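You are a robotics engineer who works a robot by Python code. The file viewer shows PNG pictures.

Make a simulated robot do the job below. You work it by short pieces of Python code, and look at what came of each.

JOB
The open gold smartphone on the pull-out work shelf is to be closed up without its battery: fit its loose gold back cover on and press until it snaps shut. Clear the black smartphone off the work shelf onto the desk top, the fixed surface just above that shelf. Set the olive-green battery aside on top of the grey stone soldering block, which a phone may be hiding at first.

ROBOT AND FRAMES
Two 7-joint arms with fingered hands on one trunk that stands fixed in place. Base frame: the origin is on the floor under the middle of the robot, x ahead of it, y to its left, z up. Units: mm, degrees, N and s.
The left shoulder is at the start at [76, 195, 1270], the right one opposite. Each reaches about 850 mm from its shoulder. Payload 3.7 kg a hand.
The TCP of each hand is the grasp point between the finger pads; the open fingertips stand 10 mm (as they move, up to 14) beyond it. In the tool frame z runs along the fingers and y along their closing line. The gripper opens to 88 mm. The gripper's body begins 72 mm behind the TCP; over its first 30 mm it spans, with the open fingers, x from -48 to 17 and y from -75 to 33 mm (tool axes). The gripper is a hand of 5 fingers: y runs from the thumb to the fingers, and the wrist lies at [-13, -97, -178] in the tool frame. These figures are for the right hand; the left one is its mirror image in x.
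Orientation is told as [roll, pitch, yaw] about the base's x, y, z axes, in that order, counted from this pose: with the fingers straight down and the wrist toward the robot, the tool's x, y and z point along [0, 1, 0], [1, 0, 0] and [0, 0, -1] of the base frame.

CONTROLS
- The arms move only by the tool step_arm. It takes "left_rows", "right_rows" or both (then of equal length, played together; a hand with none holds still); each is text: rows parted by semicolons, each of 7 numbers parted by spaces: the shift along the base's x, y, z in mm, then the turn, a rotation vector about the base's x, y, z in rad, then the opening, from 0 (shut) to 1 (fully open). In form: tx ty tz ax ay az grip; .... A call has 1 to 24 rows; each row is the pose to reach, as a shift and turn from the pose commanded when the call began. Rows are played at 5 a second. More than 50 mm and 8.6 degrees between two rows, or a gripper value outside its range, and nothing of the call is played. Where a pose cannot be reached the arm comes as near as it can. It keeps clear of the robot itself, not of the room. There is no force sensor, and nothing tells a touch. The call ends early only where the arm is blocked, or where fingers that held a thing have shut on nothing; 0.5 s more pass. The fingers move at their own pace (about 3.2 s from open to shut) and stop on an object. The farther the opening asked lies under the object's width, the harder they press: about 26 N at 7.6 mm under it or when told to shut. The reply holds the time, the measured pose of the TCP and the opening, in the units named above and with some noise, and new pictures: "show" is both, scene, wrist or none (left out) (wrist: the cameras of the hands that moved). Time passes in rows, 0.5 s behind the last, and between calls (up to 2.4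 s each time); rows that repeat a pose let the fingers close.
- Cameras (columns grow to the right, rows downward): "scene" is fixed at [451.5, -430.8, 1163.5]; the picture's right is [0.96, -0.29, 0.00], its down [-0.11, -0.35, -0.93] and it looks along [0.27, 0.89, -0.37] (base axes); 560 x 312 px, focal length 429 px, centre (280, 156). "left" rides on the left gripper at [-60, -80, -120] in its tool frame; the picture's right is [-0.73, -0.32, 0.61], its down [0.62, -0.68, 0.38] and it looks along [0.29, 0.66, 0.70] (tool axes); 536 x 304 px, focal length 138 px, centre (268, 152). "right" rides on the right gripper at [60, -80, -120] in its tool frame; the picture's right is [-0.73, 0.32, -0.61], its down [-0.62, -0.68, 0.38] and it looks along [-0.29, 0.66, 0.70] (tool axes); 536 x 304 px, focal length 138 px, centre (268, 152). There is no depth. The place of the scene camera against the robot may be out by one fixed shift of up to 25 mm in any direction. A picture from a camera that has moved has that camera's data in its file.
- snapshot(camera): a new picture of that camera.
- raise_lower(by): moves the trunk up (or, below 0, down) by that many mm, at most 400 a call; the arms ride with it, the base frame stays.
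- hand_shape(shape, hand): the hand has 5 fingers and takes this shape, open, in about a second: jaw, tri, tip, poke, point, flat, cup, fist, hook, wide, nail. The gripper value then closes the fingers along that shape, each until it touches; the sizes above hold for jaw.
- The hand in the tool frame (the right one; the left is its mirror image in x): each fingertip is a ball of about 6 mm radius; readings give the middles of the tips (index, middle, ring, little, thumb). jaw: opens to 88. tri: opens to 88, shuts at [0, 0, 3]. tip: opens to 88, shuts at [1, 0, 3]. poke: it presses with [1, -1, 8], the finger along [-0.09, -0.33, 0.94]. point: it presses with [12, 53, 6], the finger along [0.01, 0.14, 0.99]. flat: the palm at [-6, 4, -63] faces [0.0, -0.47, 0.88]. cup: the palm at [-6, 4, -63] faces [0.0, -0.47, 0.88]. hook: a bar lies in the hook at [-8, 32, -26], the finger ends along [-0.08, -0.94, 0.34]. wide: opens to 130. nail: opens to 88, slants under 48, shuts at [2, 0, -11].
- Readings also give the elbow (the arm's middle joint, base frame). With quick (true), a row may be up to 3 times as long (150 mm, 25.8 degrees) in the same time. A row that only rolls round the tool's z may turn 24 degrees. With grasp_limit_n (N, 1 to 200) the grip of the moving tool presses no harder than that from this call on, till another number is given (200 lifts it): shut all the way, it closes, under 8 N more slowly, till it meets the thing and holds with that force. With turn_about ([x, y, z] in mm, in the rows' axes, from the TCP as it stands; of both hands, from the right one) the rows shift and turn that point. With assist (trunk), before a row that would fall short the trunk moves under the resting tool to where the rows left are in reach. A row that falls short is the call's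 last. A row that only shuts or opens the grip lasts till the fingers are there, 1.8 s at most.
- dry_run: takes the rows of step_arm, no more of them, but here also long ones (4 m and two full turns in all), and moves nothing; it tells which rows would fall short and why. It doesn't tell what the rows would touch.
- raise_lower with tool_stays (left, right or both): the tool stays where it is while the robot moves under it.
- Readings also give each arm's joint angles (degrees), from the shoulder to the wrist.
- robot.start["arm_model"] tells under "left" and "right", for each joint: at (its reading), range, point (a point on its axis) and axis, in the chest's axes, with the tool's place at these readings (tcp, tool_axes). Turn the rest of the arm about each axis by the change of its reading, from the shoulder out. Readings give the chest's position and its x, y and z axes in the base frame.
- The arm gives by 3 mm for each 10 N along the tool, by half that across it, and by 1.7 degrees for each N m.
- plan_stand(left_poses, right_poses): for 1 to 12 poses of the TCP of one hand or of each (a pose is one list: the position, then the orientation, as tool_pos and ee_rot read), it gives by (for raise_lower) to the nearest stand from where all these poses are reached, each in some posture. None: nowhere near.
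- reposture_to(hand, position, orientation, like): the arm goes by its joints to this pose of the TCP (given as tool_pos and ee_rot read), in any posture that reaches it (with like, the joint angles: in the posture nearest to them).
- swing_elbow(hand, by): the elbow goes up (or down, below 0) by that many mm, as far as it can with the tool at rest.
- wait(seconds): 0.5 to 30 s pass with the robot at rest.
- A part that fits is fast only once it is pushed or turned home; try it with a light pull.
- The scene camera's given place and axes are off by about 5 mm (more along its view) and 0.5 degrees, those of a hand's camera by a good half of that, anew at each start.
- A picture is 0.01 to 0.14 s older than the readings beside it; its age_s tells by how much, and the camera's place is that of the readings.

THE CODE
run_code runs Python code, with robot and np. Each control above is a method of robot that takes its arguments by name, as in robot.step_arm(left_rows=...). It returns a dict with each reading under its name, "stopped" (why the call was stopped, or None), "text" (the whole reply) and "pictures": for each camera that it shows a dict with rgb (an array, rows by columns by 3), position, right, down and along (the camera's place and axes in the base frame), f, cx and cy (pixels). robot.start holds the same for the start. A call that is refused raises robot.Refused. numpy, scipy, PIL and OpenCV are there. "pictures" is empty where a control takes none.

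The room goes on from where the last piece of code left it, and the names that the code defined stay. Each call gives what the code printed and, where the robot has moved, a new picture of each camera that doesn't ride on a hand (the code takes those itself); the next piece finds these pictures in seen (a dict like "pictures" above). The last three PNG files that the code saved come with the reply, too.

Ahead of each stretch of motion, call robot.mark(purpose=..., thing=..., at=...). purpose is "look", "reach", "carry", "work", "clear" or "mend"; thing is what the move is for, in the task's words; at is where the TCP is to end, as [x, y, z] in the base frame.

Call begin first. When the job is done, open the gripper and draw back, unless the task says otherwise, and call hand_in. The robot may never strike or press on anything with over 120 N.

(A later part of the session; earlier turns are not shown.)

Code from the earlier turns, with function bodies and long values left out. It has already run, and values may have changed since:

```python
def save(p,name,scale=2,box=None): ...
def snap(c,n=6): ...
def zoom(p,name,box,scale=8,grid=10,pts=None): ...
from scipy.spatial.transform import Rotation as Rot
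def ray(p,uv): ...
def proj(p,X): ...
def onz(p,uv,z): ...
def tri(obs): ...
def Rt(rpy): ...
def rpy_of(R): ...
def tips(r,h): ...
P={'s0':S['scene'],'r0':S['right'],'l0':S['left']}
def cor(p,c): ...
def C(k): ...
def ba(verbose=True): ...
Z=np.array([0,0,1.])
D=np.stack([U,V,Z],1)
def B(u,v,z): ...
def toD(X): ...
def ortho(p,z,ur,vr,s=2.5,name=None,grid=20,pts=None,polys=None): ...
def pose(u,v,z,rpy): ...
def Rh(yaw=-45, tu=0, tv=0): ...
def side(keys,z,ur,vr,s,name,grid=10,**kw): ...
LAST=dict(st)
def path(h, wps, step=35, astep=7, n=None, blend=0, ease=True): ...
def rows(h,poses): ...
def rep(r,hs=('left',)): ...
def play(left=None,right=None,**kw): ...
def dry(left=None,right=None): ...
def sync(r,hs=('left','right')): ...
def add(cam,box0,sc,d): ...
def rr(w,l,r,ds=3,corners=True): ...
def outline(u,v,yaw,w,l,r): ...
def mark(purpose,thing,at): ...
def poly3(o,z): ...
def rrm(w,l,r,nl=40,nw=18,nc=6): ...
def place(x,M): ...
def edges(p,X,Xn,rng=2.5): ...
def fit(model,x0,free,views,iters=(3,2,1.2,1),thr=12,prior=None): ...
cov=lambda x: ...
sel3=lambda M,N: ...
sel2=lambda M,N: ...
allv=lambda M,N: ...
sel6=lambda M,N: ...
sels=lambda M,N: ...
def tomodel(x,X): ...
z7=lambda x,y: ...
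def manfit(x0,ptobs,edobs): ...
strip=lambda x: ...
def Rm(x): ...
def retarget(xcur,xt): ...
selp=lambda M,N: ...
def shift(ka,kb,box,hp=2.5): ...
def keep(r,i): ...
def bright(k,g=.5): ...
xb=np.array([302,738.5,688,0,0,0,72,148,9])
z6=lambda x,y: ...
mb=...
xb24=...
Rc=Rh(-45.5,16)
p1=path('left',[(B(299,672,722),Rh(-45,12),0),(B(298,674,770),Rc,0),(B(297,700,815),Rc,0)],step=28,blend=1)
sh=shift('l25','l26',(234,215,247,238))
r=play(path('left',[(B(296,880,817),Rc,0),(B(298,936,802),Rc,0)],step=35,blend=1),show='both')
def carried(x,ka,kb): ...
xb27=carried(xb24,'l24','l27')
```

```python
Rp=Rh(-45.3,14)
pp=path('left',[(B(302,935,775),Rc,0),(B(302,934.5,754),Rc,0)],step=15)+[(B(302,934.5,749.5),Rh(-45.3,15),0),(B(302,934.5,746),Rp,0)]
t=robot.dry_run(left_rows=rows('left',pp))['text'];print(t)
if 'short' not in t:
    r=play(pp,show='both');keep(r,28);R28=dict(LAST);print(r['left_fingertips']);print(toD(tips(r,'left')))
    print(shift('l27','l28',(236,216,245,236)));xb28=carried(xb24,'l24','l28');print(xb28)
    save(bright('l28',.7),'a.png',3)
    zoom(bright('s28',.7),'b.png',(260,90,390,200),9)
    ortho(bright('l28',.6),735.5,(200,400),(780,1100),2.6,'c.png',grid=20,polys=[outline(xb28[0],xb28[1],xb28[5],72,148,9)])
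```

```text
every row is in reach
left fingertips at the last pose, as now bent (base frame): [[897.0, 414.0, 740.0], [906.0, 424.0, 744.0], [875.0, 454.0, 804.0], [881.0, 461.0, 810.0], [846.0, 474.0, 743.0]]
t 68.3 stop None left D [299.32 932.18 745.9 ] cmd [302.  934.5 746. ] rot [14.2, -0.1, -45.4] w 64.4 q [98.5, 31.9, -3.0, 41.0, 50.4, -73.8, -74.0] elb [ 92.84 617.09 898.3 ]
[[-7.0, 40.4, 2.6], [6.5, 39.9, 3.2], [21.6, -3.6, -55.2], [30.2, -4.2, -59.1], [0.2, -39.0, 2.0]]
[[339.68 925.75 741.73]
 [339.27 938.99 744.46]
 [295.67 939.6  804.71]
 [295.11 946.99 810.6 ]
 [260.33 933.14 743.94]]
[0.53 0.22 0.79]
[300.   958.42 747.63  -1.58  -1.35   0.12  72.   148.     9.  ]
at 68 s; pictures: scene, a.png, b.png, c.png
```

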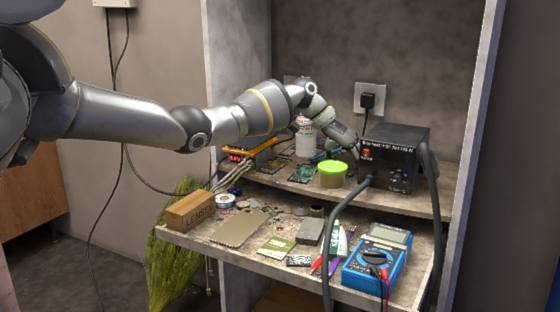

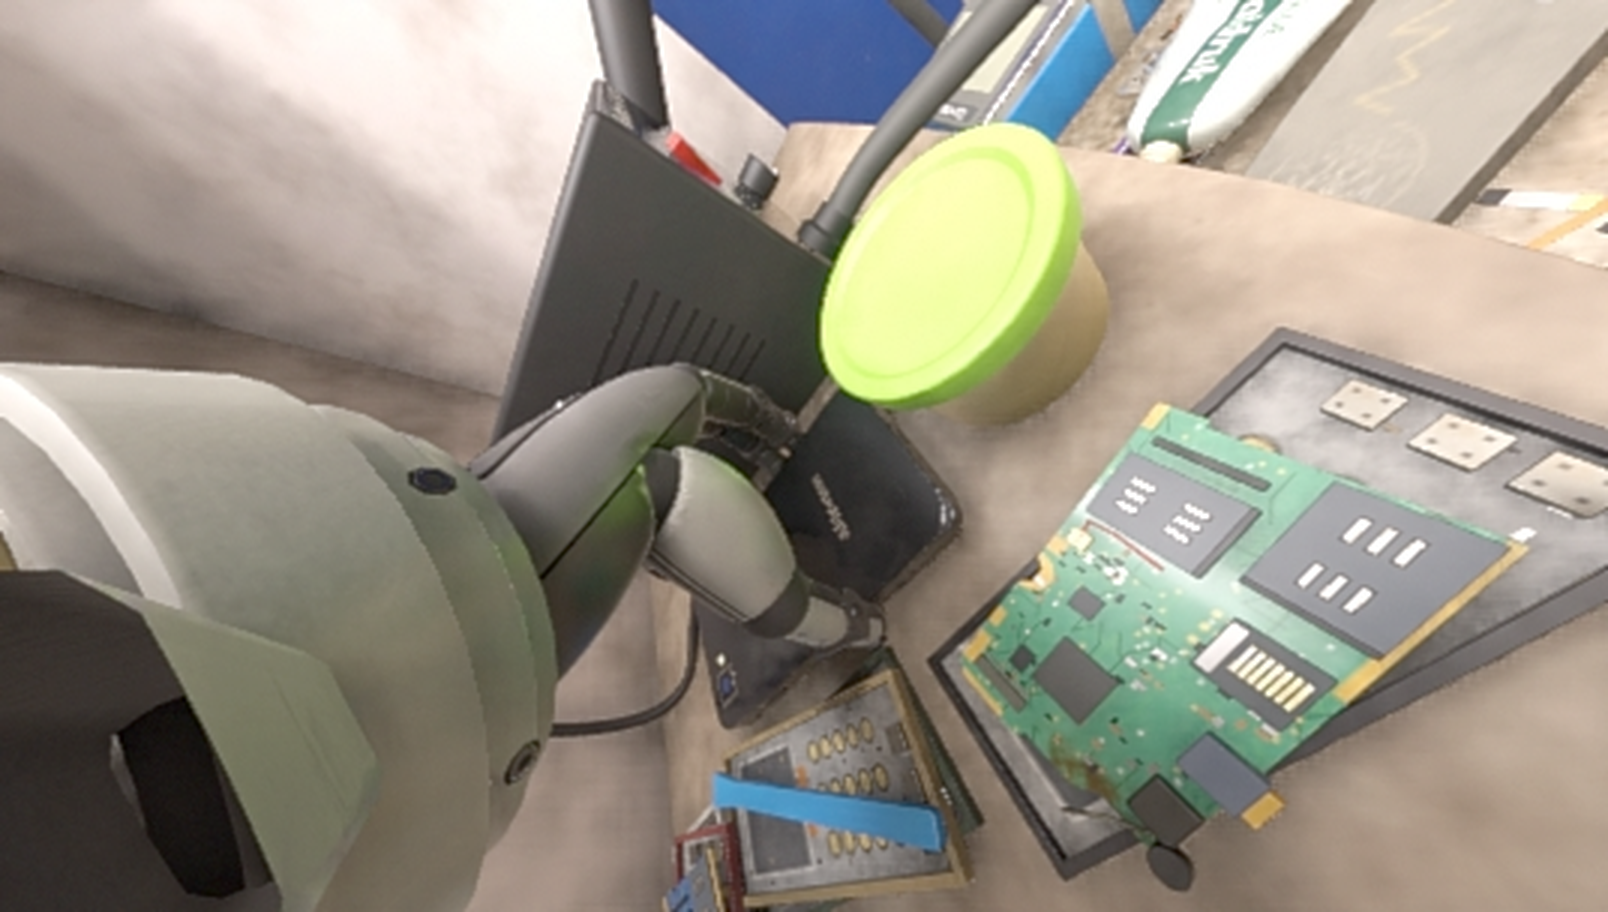

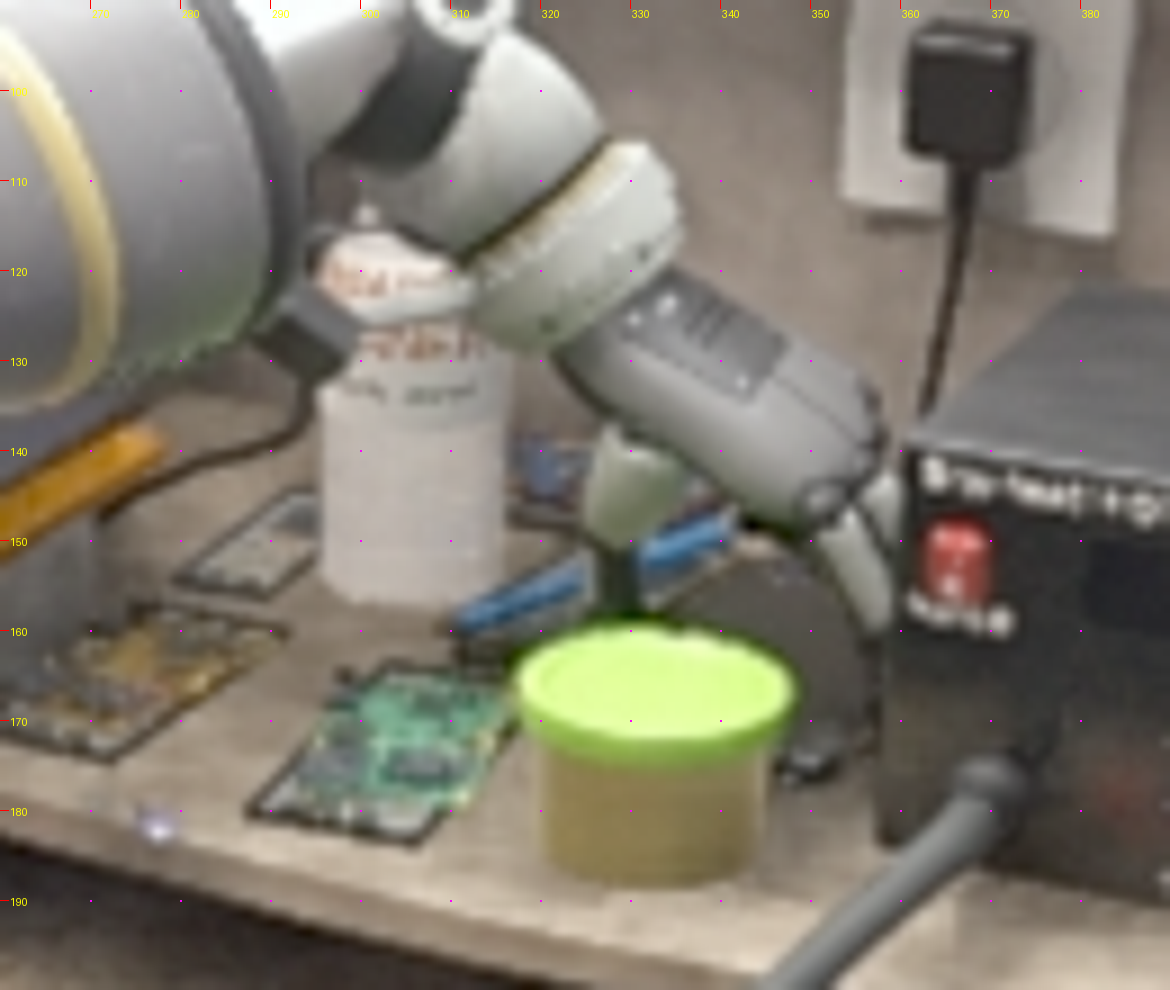

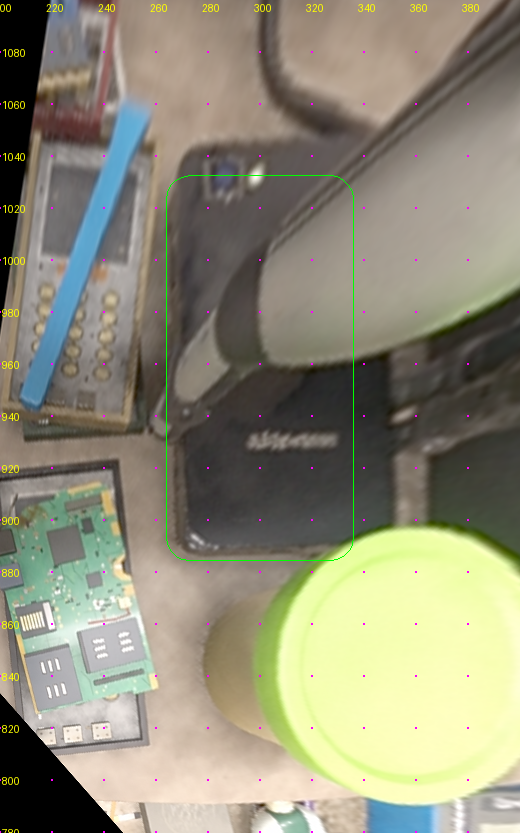

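```python
Rp=Rh(-45.3,12.5);p=B(304,934,743.6)
r=play([(p,Rp,0)],show='wrist');keep(r,29);print(toD(tips(r,'left')))
print(shift('l28','l29',(236,216,245,236)))
mark('clear','black smartphone',B(300,930,800))
r=play([(p,Rp,.87),(p+Z*5,Rp,.87),(p+Z*16,Rp,.87),(p+B(-2,-1,36),Rp,.87),(B(299,925,805),Rp,.87)]);print(r['left_fingertips'])
P['l30']=snap('left',3);P['s30']=snap('scene',3)
save(bright('l30',.7),'a.png',3)
zoom(bright('s30',.7),'b.png',(240,90,390,290),5)
ortho(bright('l30',.6),743.5,(200,400),(780,1100),2.6,'c.png',grid=20,polys=[outline(302,958,0,72,148,9)])
```

```text
t 68.7 stop None left D [299.18 932.89 745.2 ] cmd [304.  934.  743.6] rot [12.8, -0.3, -45.4] w 63.9 q [100.1, 31.7, -3.1, 38.0, 50.7, -74.1, -74.8] elb [ 95.04 614.9  901.4 ]
[[339.55 926.35 741.33]
 [338.54 940.07 743.72]
 [295.33 941.75 803.79]
 [294.75 949.27 809.5 ]
 [260.19 933.8  743.09]]
[-0.58  0.18  0.85]
t 71.0 stop None left D [296.35 923.69 802.7 ] cmd [299. 925. 805.] rot [12.4, 0.4, -45.4] w 76.4 q [100.3, 33.7, -3.3, 48.8, 50.1, -82.7, -67.0] elb [ 85.77 623.46 907.8 ]
[[-7.4, 45.7, 2.9], [8.2, 49.6, 2.0], [20.6, -5.5, -47.4], [30.6, -5.5, -53.2], [0.0, -45.4, 2.6]]
at 71 s; pictures: scene, a.png, b.png, c.png
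```

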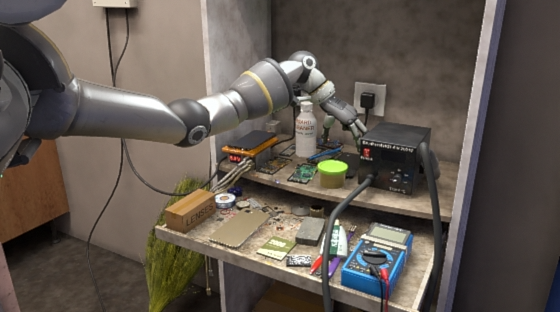

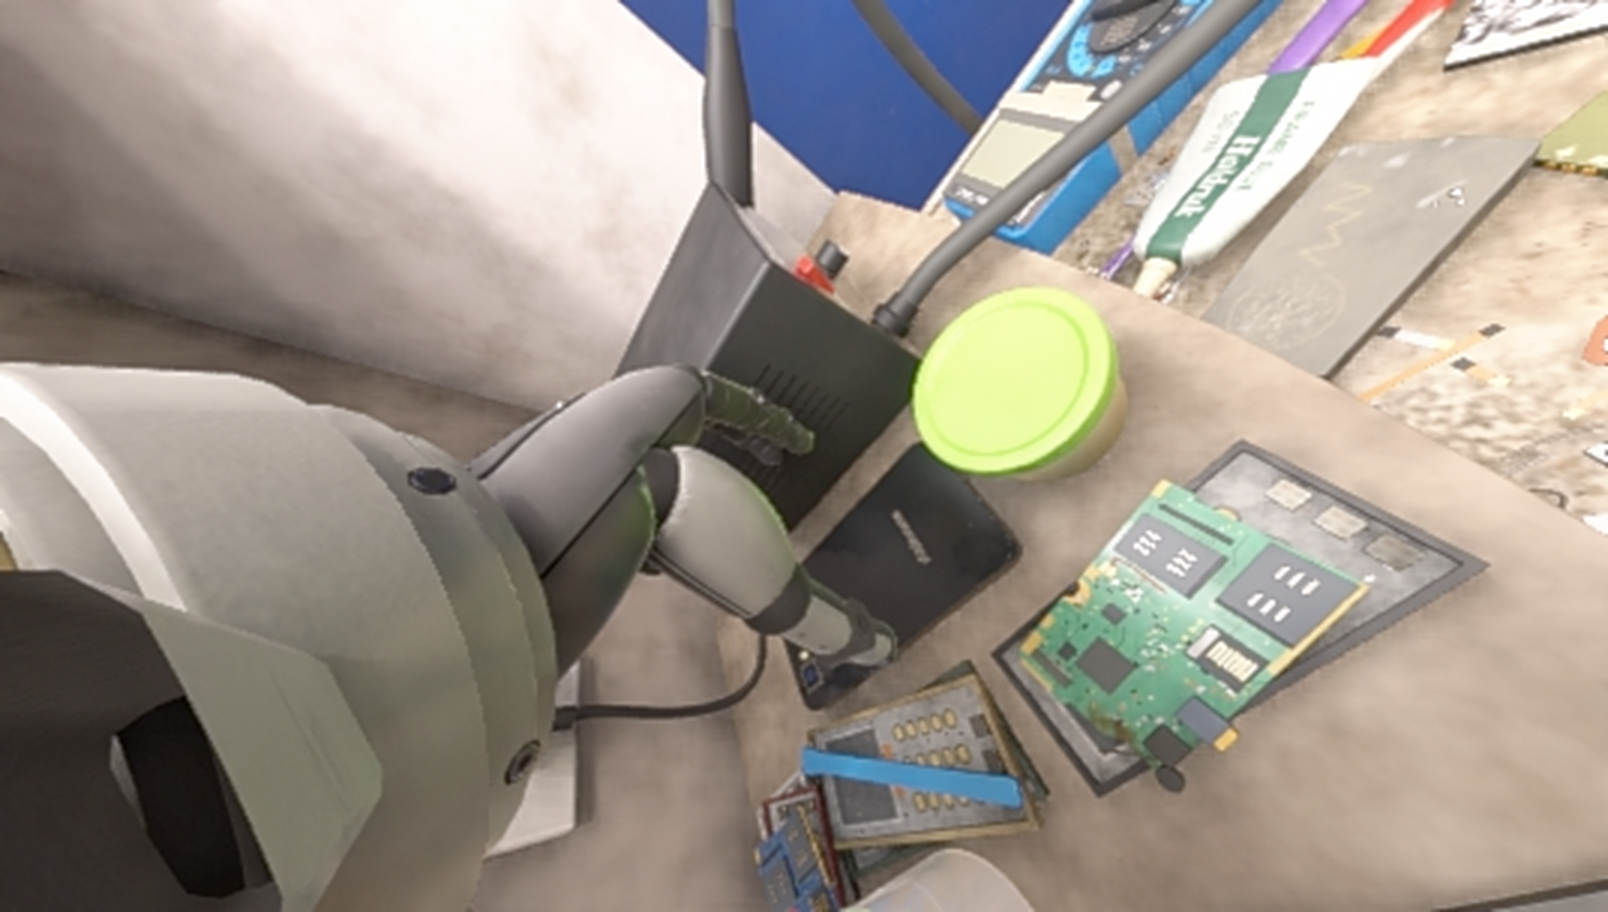

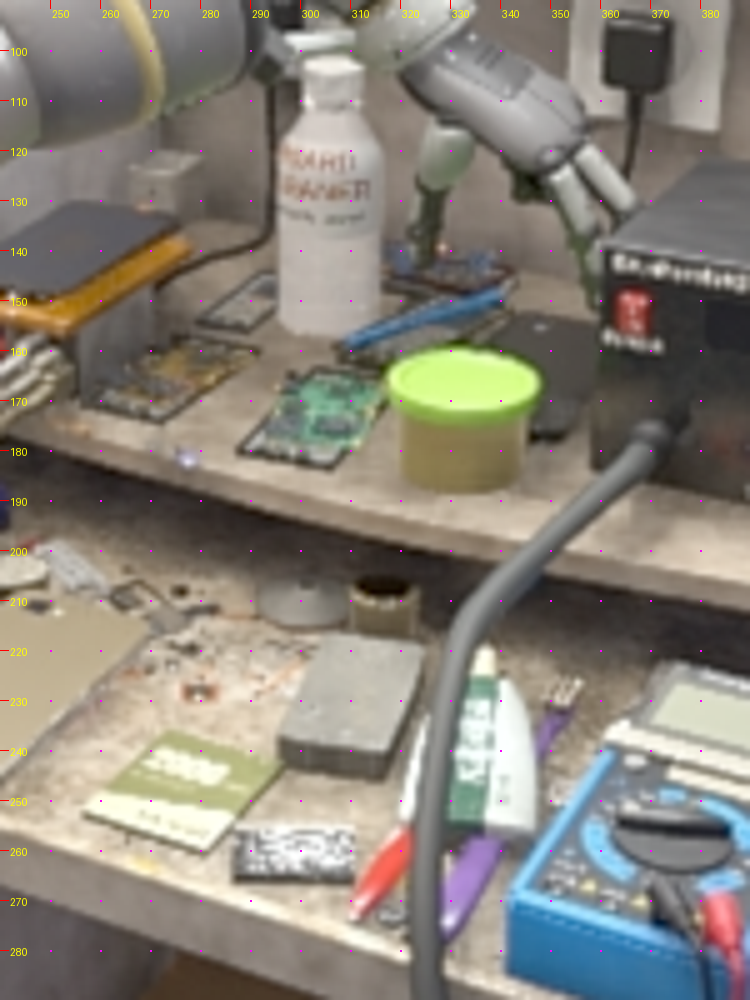

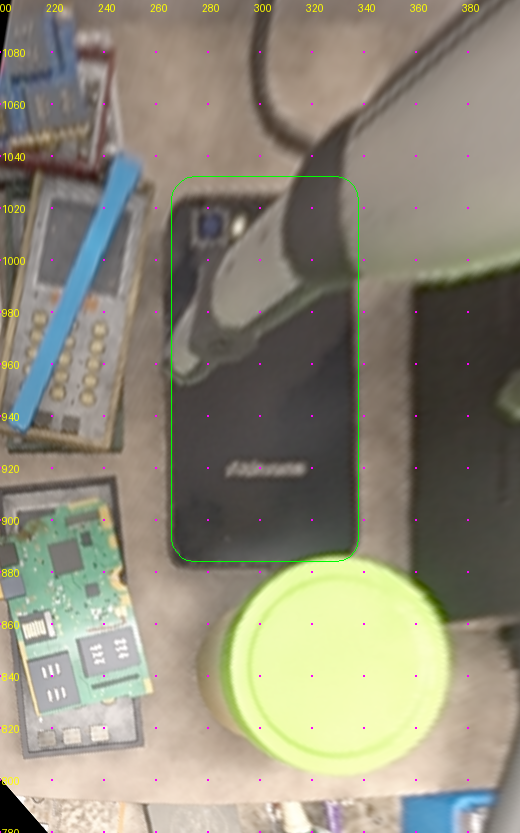

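```python
side(['l15','l22','l26'],663.5,(225,345),(600,720),4.4,'a.png',polys=[outline(267.5,654,0,54,66,1)])
side(['s30','l26','l30'],679,(255,375),(660,800),4.4,'b.png')
for k in ['l15','l22','l23','l24','l26','l30']: print(k,toD(C(k)['position']))
side(['l15','l22','l26'],660,(195,265),(600,740),7,'c.png')
```

```text
l15 [ 78.61 663.49 814.25]
l22 [215.08 642.25 849.93]
l23 [222.95 634.98 799.98]
l24 [219.13 609.38 819.98]
l26 [215.09 606.7  917.06]
l30 [215.65 837.82 911.92]
at 71 s; pictures: a.png, b.png, c.png
```

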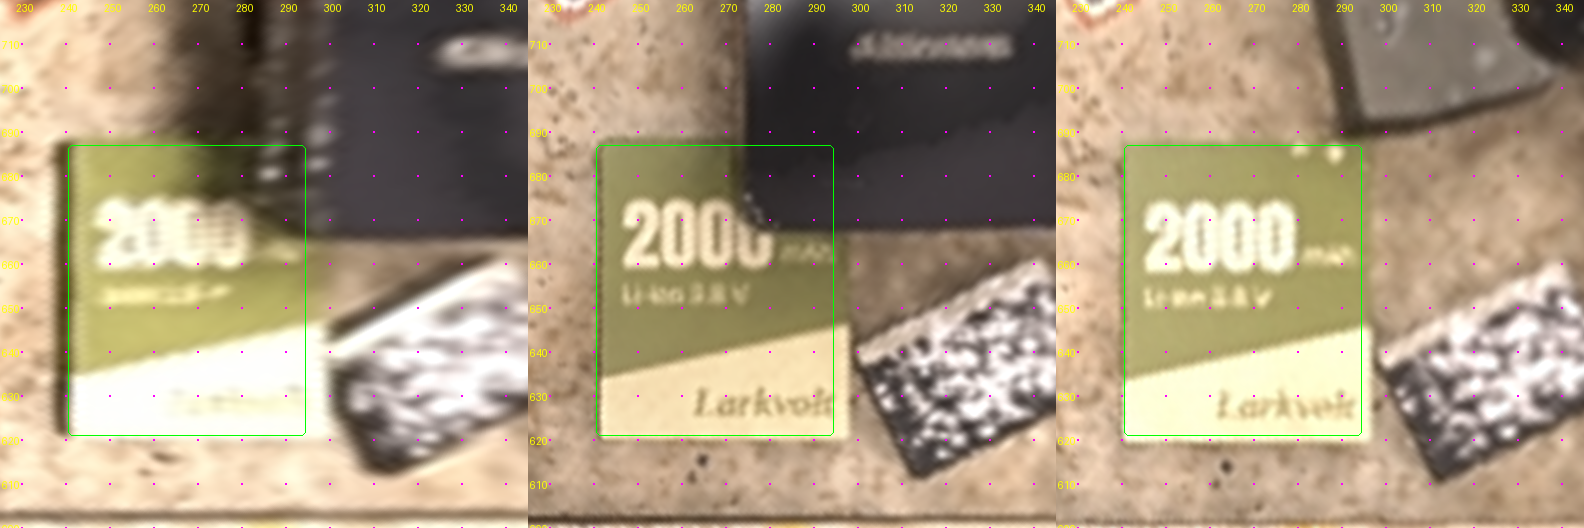

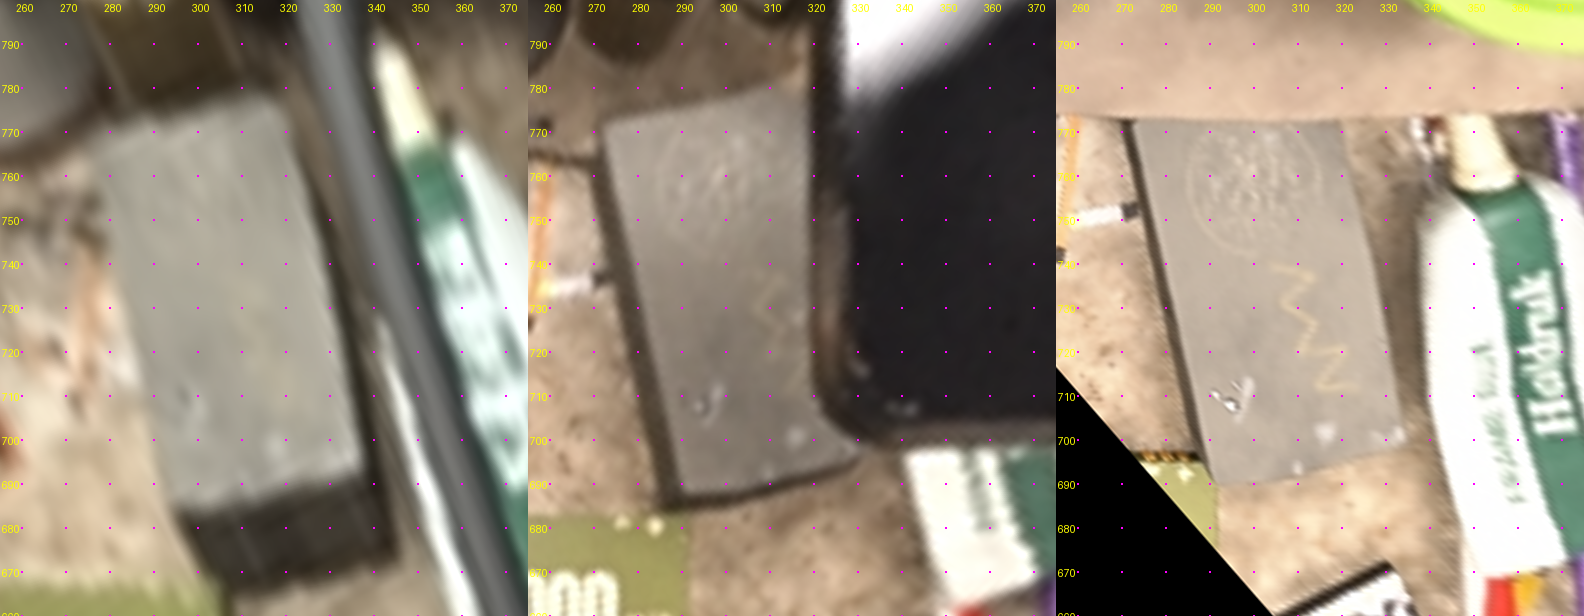

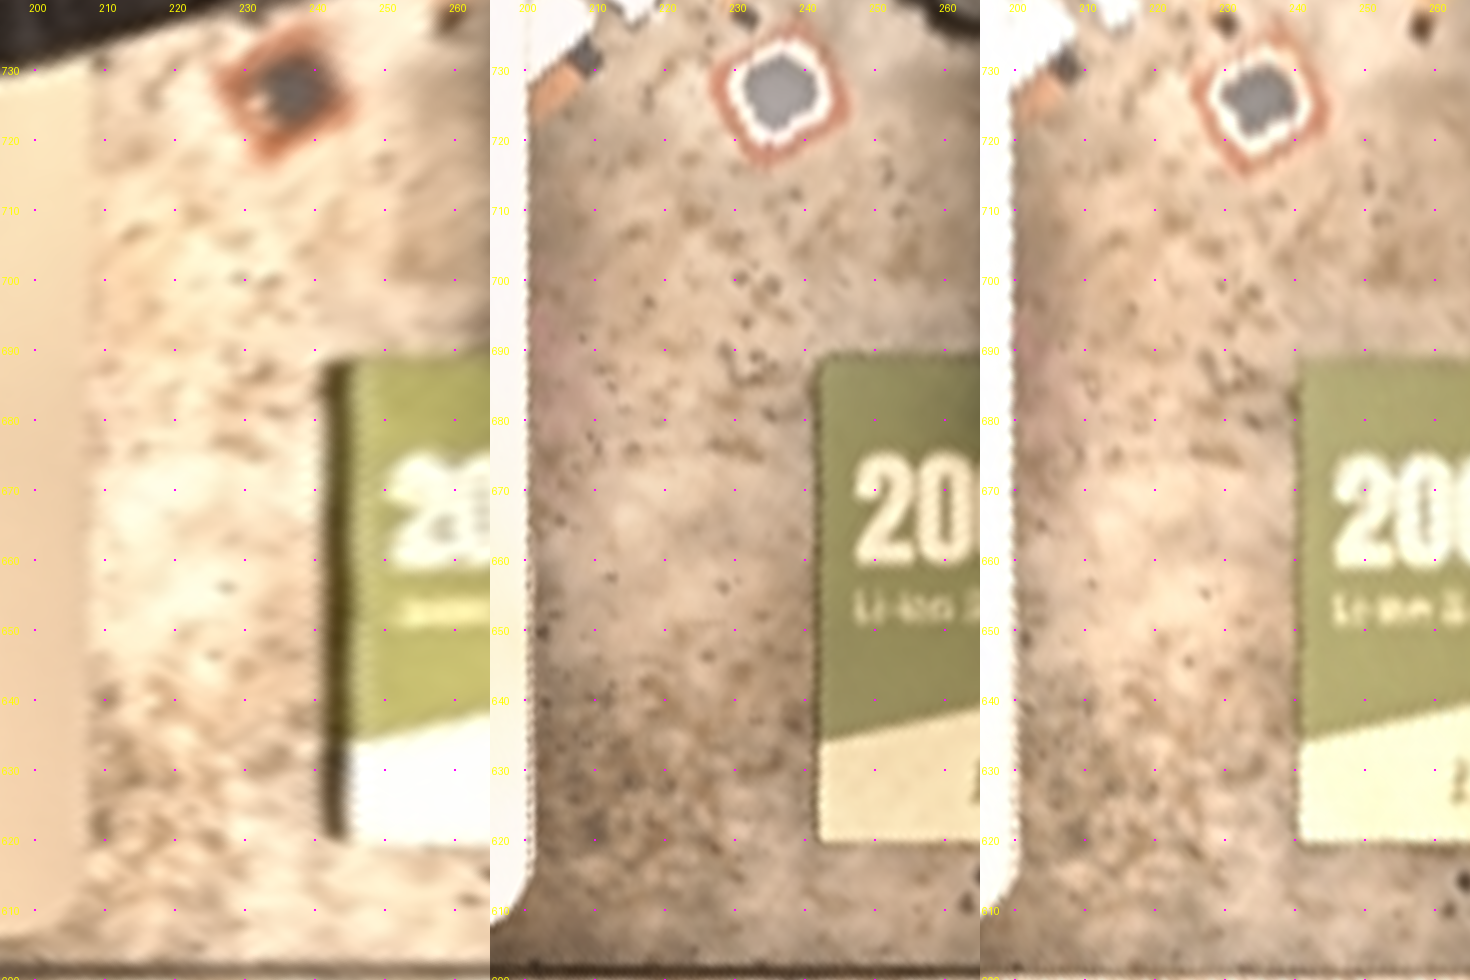

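```python
mark('reach','olive-green battery',B(269,663,669))
Rg=Rh(-45,1)
pp=path('left',[(B(292,790,815),Rh(-45,9),.82),(B(275,690,760),Rh(-45,4),.78),(B(270,664,715),Rg,.76),(B(270,664,686),Rg,.76)],step=34,blend=1)
t=robot.dry_run(left_rows=rows('left',pp+[(B(270,664,668),Rg,.76)]))['text'];print(t)
if 'short' not in t:
    r=play(pp);print(r['left_fingertips']);print(toD(tips(r,'left')))
    P['l31']=snap('left',3);P['s31']=snap('scene',3);R31=dict(LAST)
    zoom(bright('l31',.8),'a.png',(220,100,370,240),7,pts=proj(C('l31'),tips(r,'left')))
    save(P['s31'],'b.png',3)
    side(['l22','l31'],664,(215,345),(600,720),5,'c.png',polys=[outline(269,654,0,56,68,1)],pts=toD(tips(r,'left'))[[0,1,4]])
```

```text
every row is in reach
left fingertips at the last pose, as now bent (base frame): [[686.0, 241.0, 664.0], [700.0, 249.0, 665.0], [669.0, 297.0, 715.0], [676.0, 304.0, 721.0], [627.0, 310.0, 665.0]]
t 74.1 stop None left D [267.71 661.99 684.3 ] cmd [270. 664. 686.] rot [1.2, 0.3, -45.1] w 66.4 q [49.4, 26.1, 8.5, 109.5, 51.6, -88.6, -38.4] elb [-24.18 464.57 743.  ]
[[-7.2, 38.8, 3.2], [7.1, 40.6, 3.8], [21.1, -6.4, -45.6], [30.2, -7.1, -51.7], [-0.3, -40.1, 2.0]]
[[306.48 654.79 680.75]
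 [308.3  669.1  680.44]
 [261.59 682.14 730.36]
 [260.94 691.12 736.66]
 [227.6  661.81 682.5 ]]
at 74 s; pictures: scene, a.png, b.png, c.png
```

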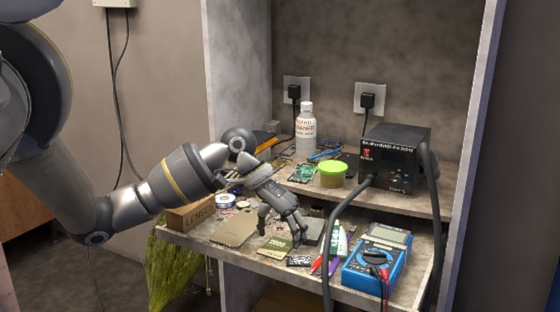

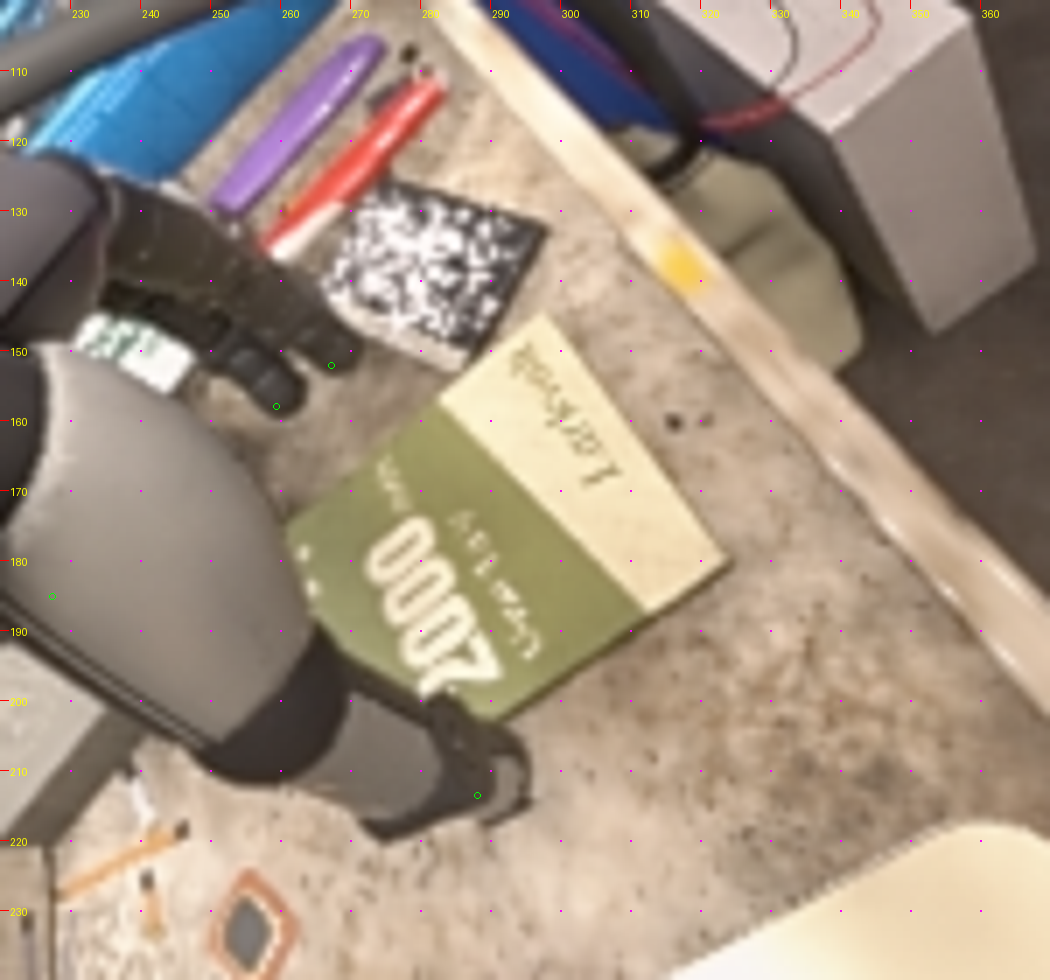

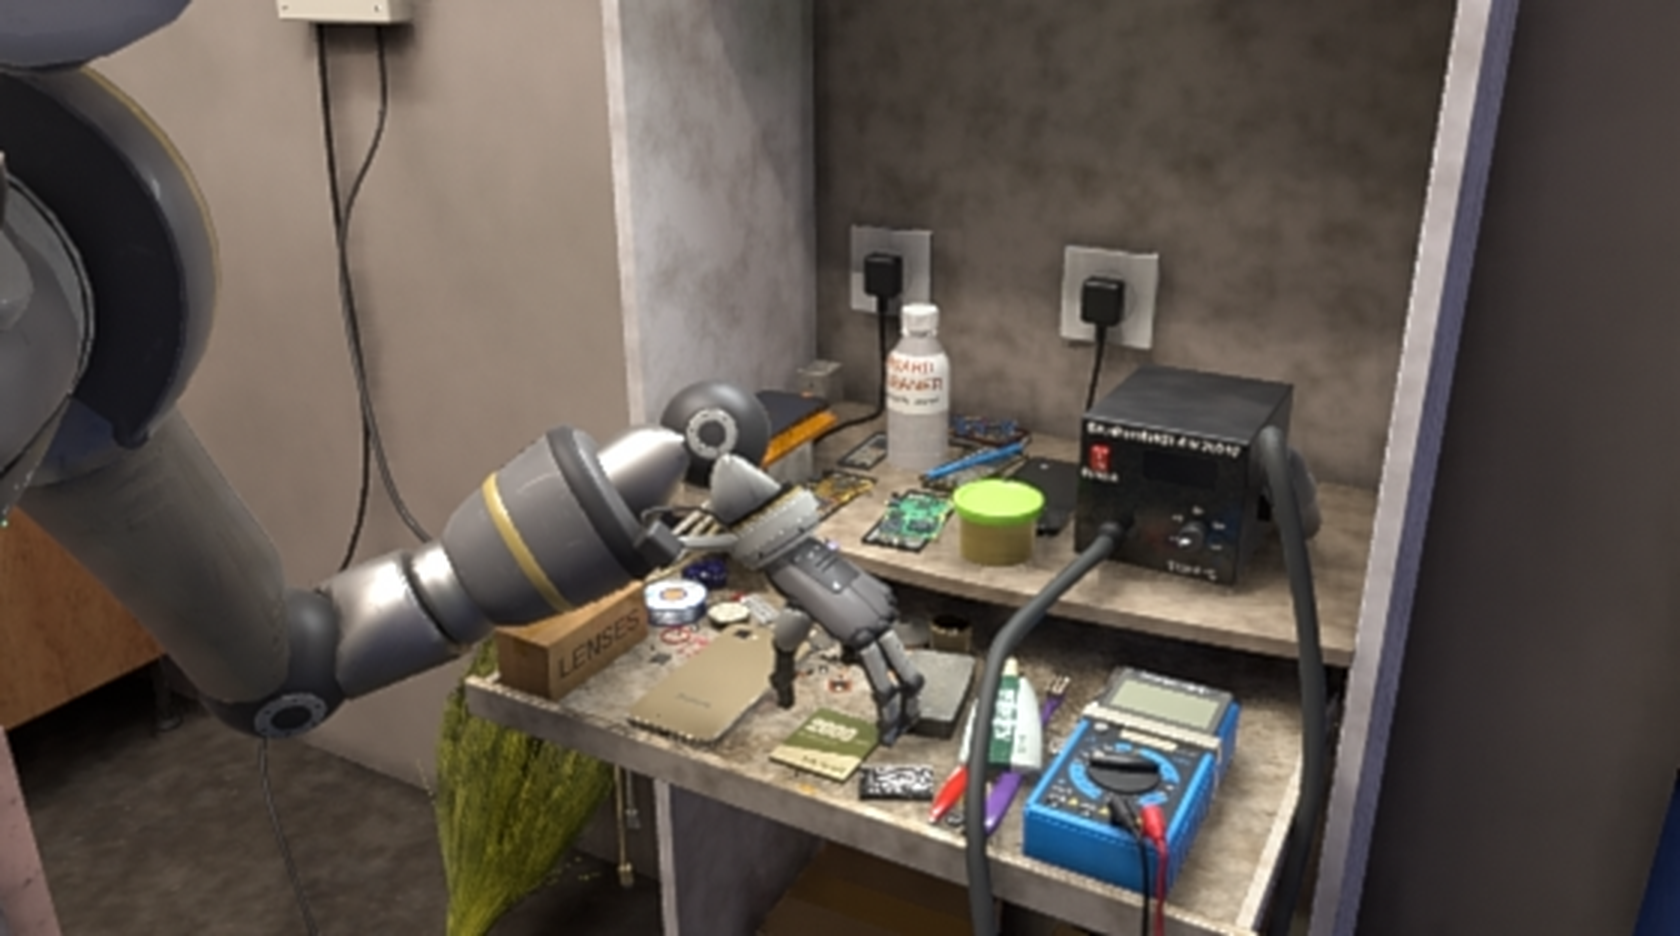

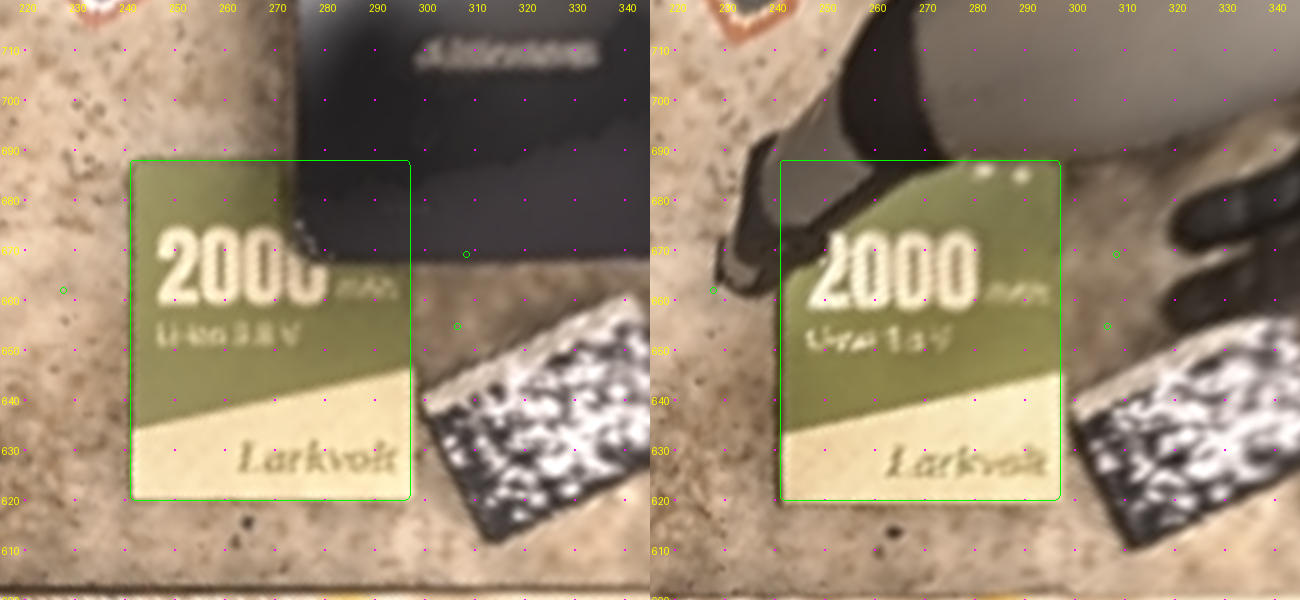

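```python
for nm,box in [('station',(362,140,415,160)),('stationback',(415,122,436,140)),('frames',(306,150,330,160)),('jar',(320,175,343,190)),('bottle',(296,100,316,140)),('green',(288,168,312,185)),('stone',(309,238,322,248)),('tube',(333,218,348,258))]:
    print(nm,shift('s20' if nm!='stone' else 's26','s31',box))
Rg=Rh(-45,1,-.8);p=B(271,665,669.2)
r=play([(p+Z*9,Rg,.74),(p+Z*3,Rg,.72),(p,Rg,.72)],grasp_limit_n=8);print(toD(tips(r,'left')))
r=play([(p,Rg,0)],show='both');keep(r,32);print(r['left_fingertips']);print(toD(tips(r,'left')))
zoom(bright('l32',.8),'a.png',(220,100,370,240),7,pts=proj(C('l32'),tips(r,'left')))
zoom(P['s32'],'b.png',(230,190,340,280),9)
side(['l31','l32'],664,(215,345),(600,720),5,'c.png',polys=[outline(269,654,0,56,68,1)],pts=toD(tips(r,'left'))[[0,1,4]])
```

```text
station [ 0.34 -0.03  0.87]
stationback [0.76 0.07 1.02]
frames [-1.39 -0.15  0.78]
jar [-0.14  0.03  0.97]
bottle [ 0.   -0.01  0.99]
green [0. 0. 1.]
stone [ 0.05 -0.03  0.78]
tube [0.98 0.29 0.85]
t 74.9 stop None left D [270.04 661.78 670.5 ] cmd [271.  665.  669.2] rot [1.0, -0.4, -45.1] w 62.6 q [48.5, 25.6, 8.4, 107.7, 51.7, -86.3, -40.3] elb [-25.81 457.43 740.2 ]
[[308.15 654.27 667.74]
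 [307.68 667.87 667.57]
 [263.36 682.09 716.42]
 [262.43 691.57 723.58]
 [232.06 662.38 668.24]]
t 76.4 stop None left D [269.2  664.04 670.4 ] cmd [271.  665.  669.2] rot [1.1, -0.4, -45.0] w 52.0 q [48.5, 25.6, 8.4, 107.7, 51.7, -86.4, -40.2] elb [-25.17 458.21 740.6 ]
[[-6.7, 31.6, 2.7], [7.6, 31.3, 4.3], [20.4, -6.0, -50.0], [29.5, -6.4, -55.1], [0.3, -33.2, 2.9]]
[[300.81 657.4  667.79]
 [300.52 671.73 666.47]
 [262.84 683.48 720.74]
 [262.41 692.48 726.01]
 [236.02 664.4  667.27]]
at 76 s; pictures: scene, a.png, b.png, c.png
```

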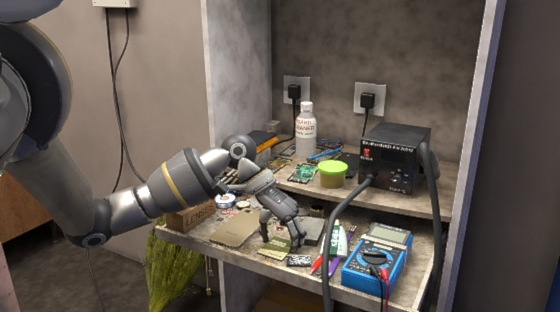

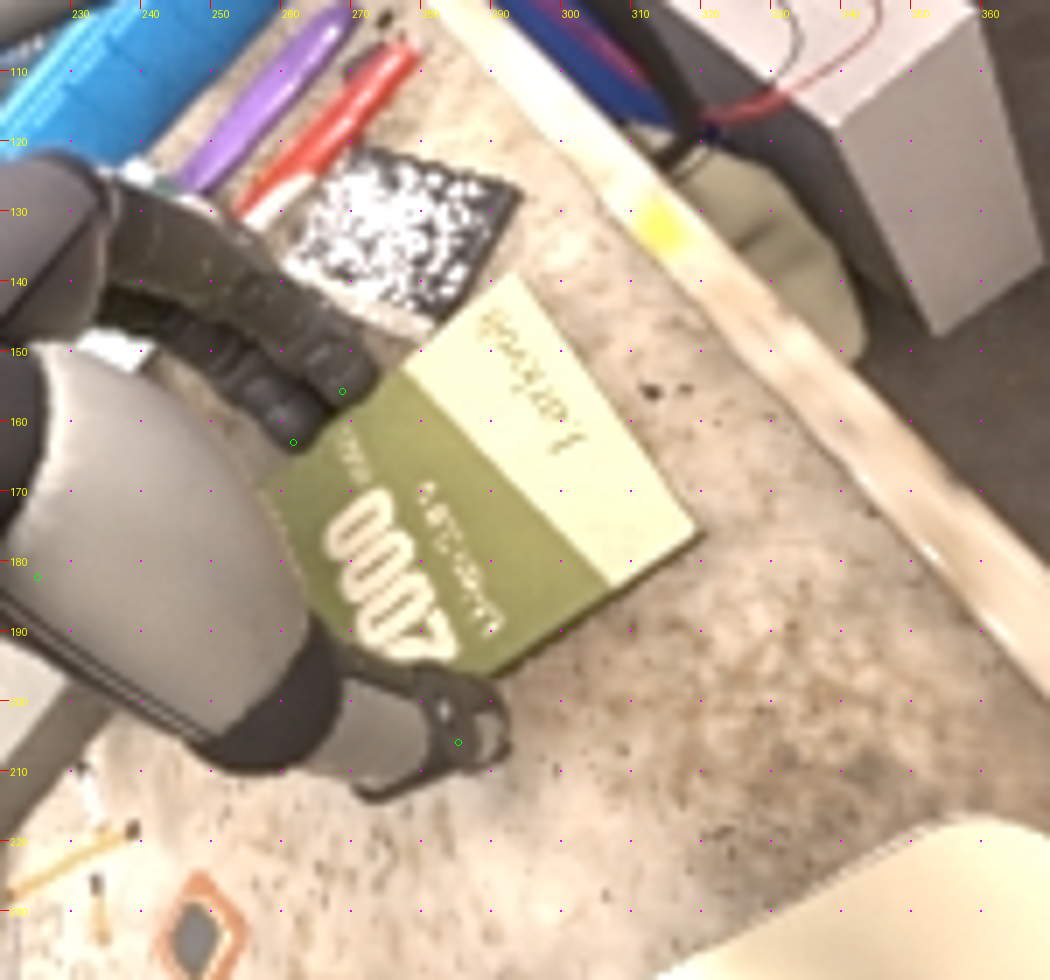

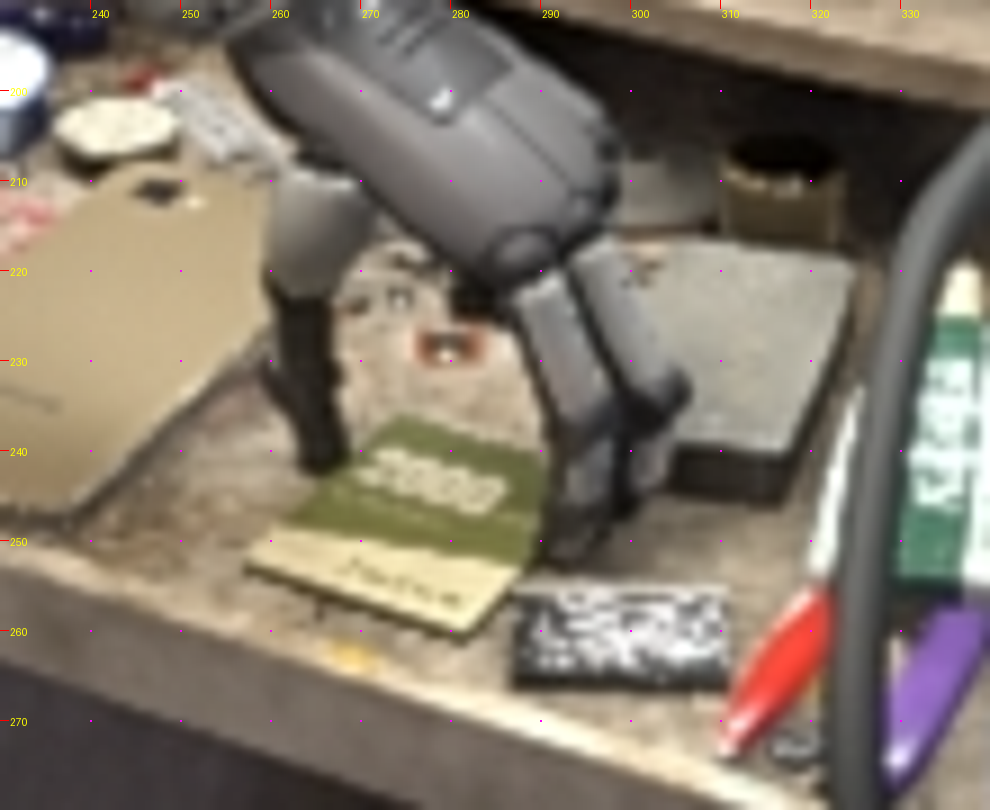

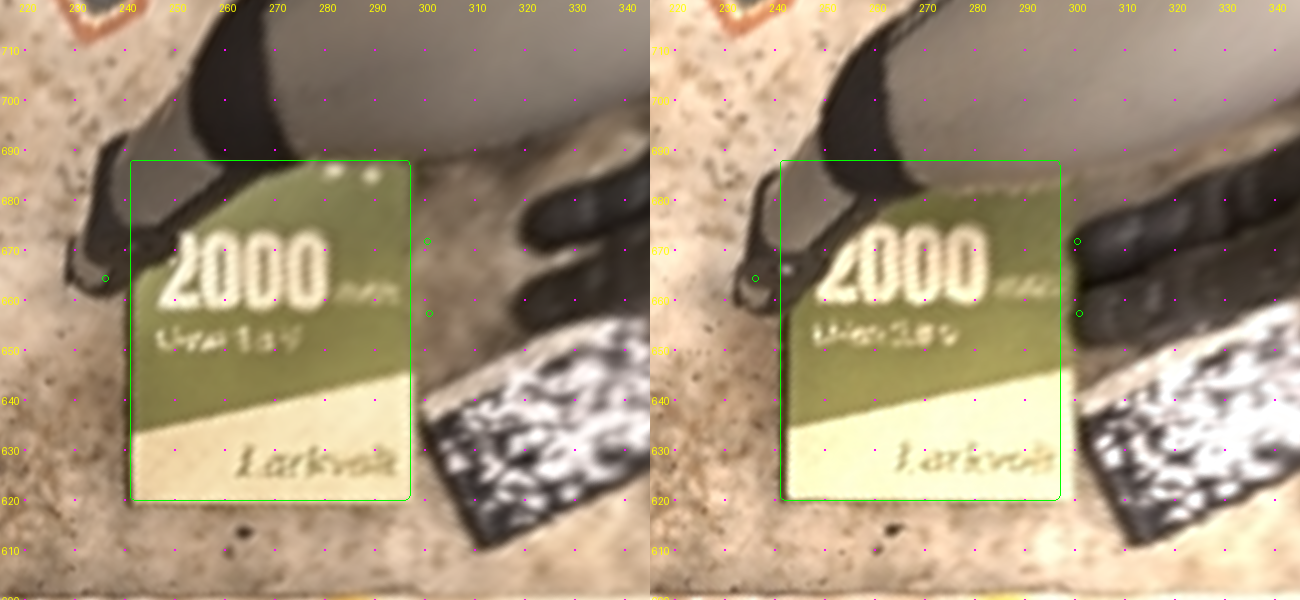

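```python
mark('carry','olive-green battery',B(302,740,690))
r=play([(p+Z*z,Rg,0) for z in (5,12,20,28,35)],show='both');keep(r,33);print(r['left_fingertips'])
print(shift('l32','l33',(266,168,290,194)),shift('l32','l33',(286,150,310,178)))
zoom(bright('l33',.8),'a.png',(220,100,370,240),7)
zoom(P['s33'],'b.png',(230,180,340,280),9)
```

```text
t 77.4 stop stopped in row 4 (left hand): the held thing left the tool; the commanded pose is now the measured one left D [269.9  664.19 689.4 ] cmd [271.  665.  704.2] rot [1.1, -0.5, -45.1] w 35.6 q [50.1, 25.8, 9.2, 109.6, 52.1, -89.4, -38.5] elb [-20.51 465.13 742.9 ]
time_s: 77.4
left_tool_pos: [660.5, 278.8, 689.4]
left_ee_rot: [1.1, -0.5, -45.1]
left_width: 35.6
left_shape: tri
left_fingertips: [[-6.9, 23.3, 2.9], [6.9, 24.2, 2.6], [21.2, -5.8, -48.0], [31.4, -6.7, -52.9], [-0.4, -22.2, 2.9]]
left_joint angles: [50.1, 25.8, 9.2, 109.6, 52.1, -89.4, -38.5]
left_elbow: [314.4, 343.4, 742.9]
right_tool_pos: [463.0, -171.7, 555.4]
right_ee_rot: [3.0, 8.1, 20.1]
right_width: 87.6
right_shape: jaw
right_fingertips: [[4.1, 48.9, 2.3], [-8.5, 50.3, 3.3], [-23.0, 49.5, 0.4], [-35.8, 48.1, -16.2], [0.0, -50.6, 0.8]]
right_joint angles: [12.7, 28.1, -12.5, 129.1, -164.0, 62.7, -172.3]
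right_elbow: [124.2, -345.5, 766.4]
left joints allow a turn about the tool's z of: [170.0, -180.0]
trunk travel left (down, up): [-65.0, 350.0]
chest position: [234.5, -0.5, 1048.2]
chest axes: [[0.7316, 0.0, -0.6818], [0.0, 1.0, -0.0001], [0.6818, 0.0, 0.7316]]
stopped in row 4 (left hand): the held thing left the tool; the commanded pose is now the measured one
[[-6.9, 23.3, 2.9], [6.9, 24.2, 2.6], [21.2, -5.8, -48.0], [31.4, -6.7, -52.9], [-0.4, -22.2, 2.9]]
[-2.27 -1.44  0.13] [ 0.6   1.61 -0.21]
at 78 s; pictures: scene, a.png, b.png
```

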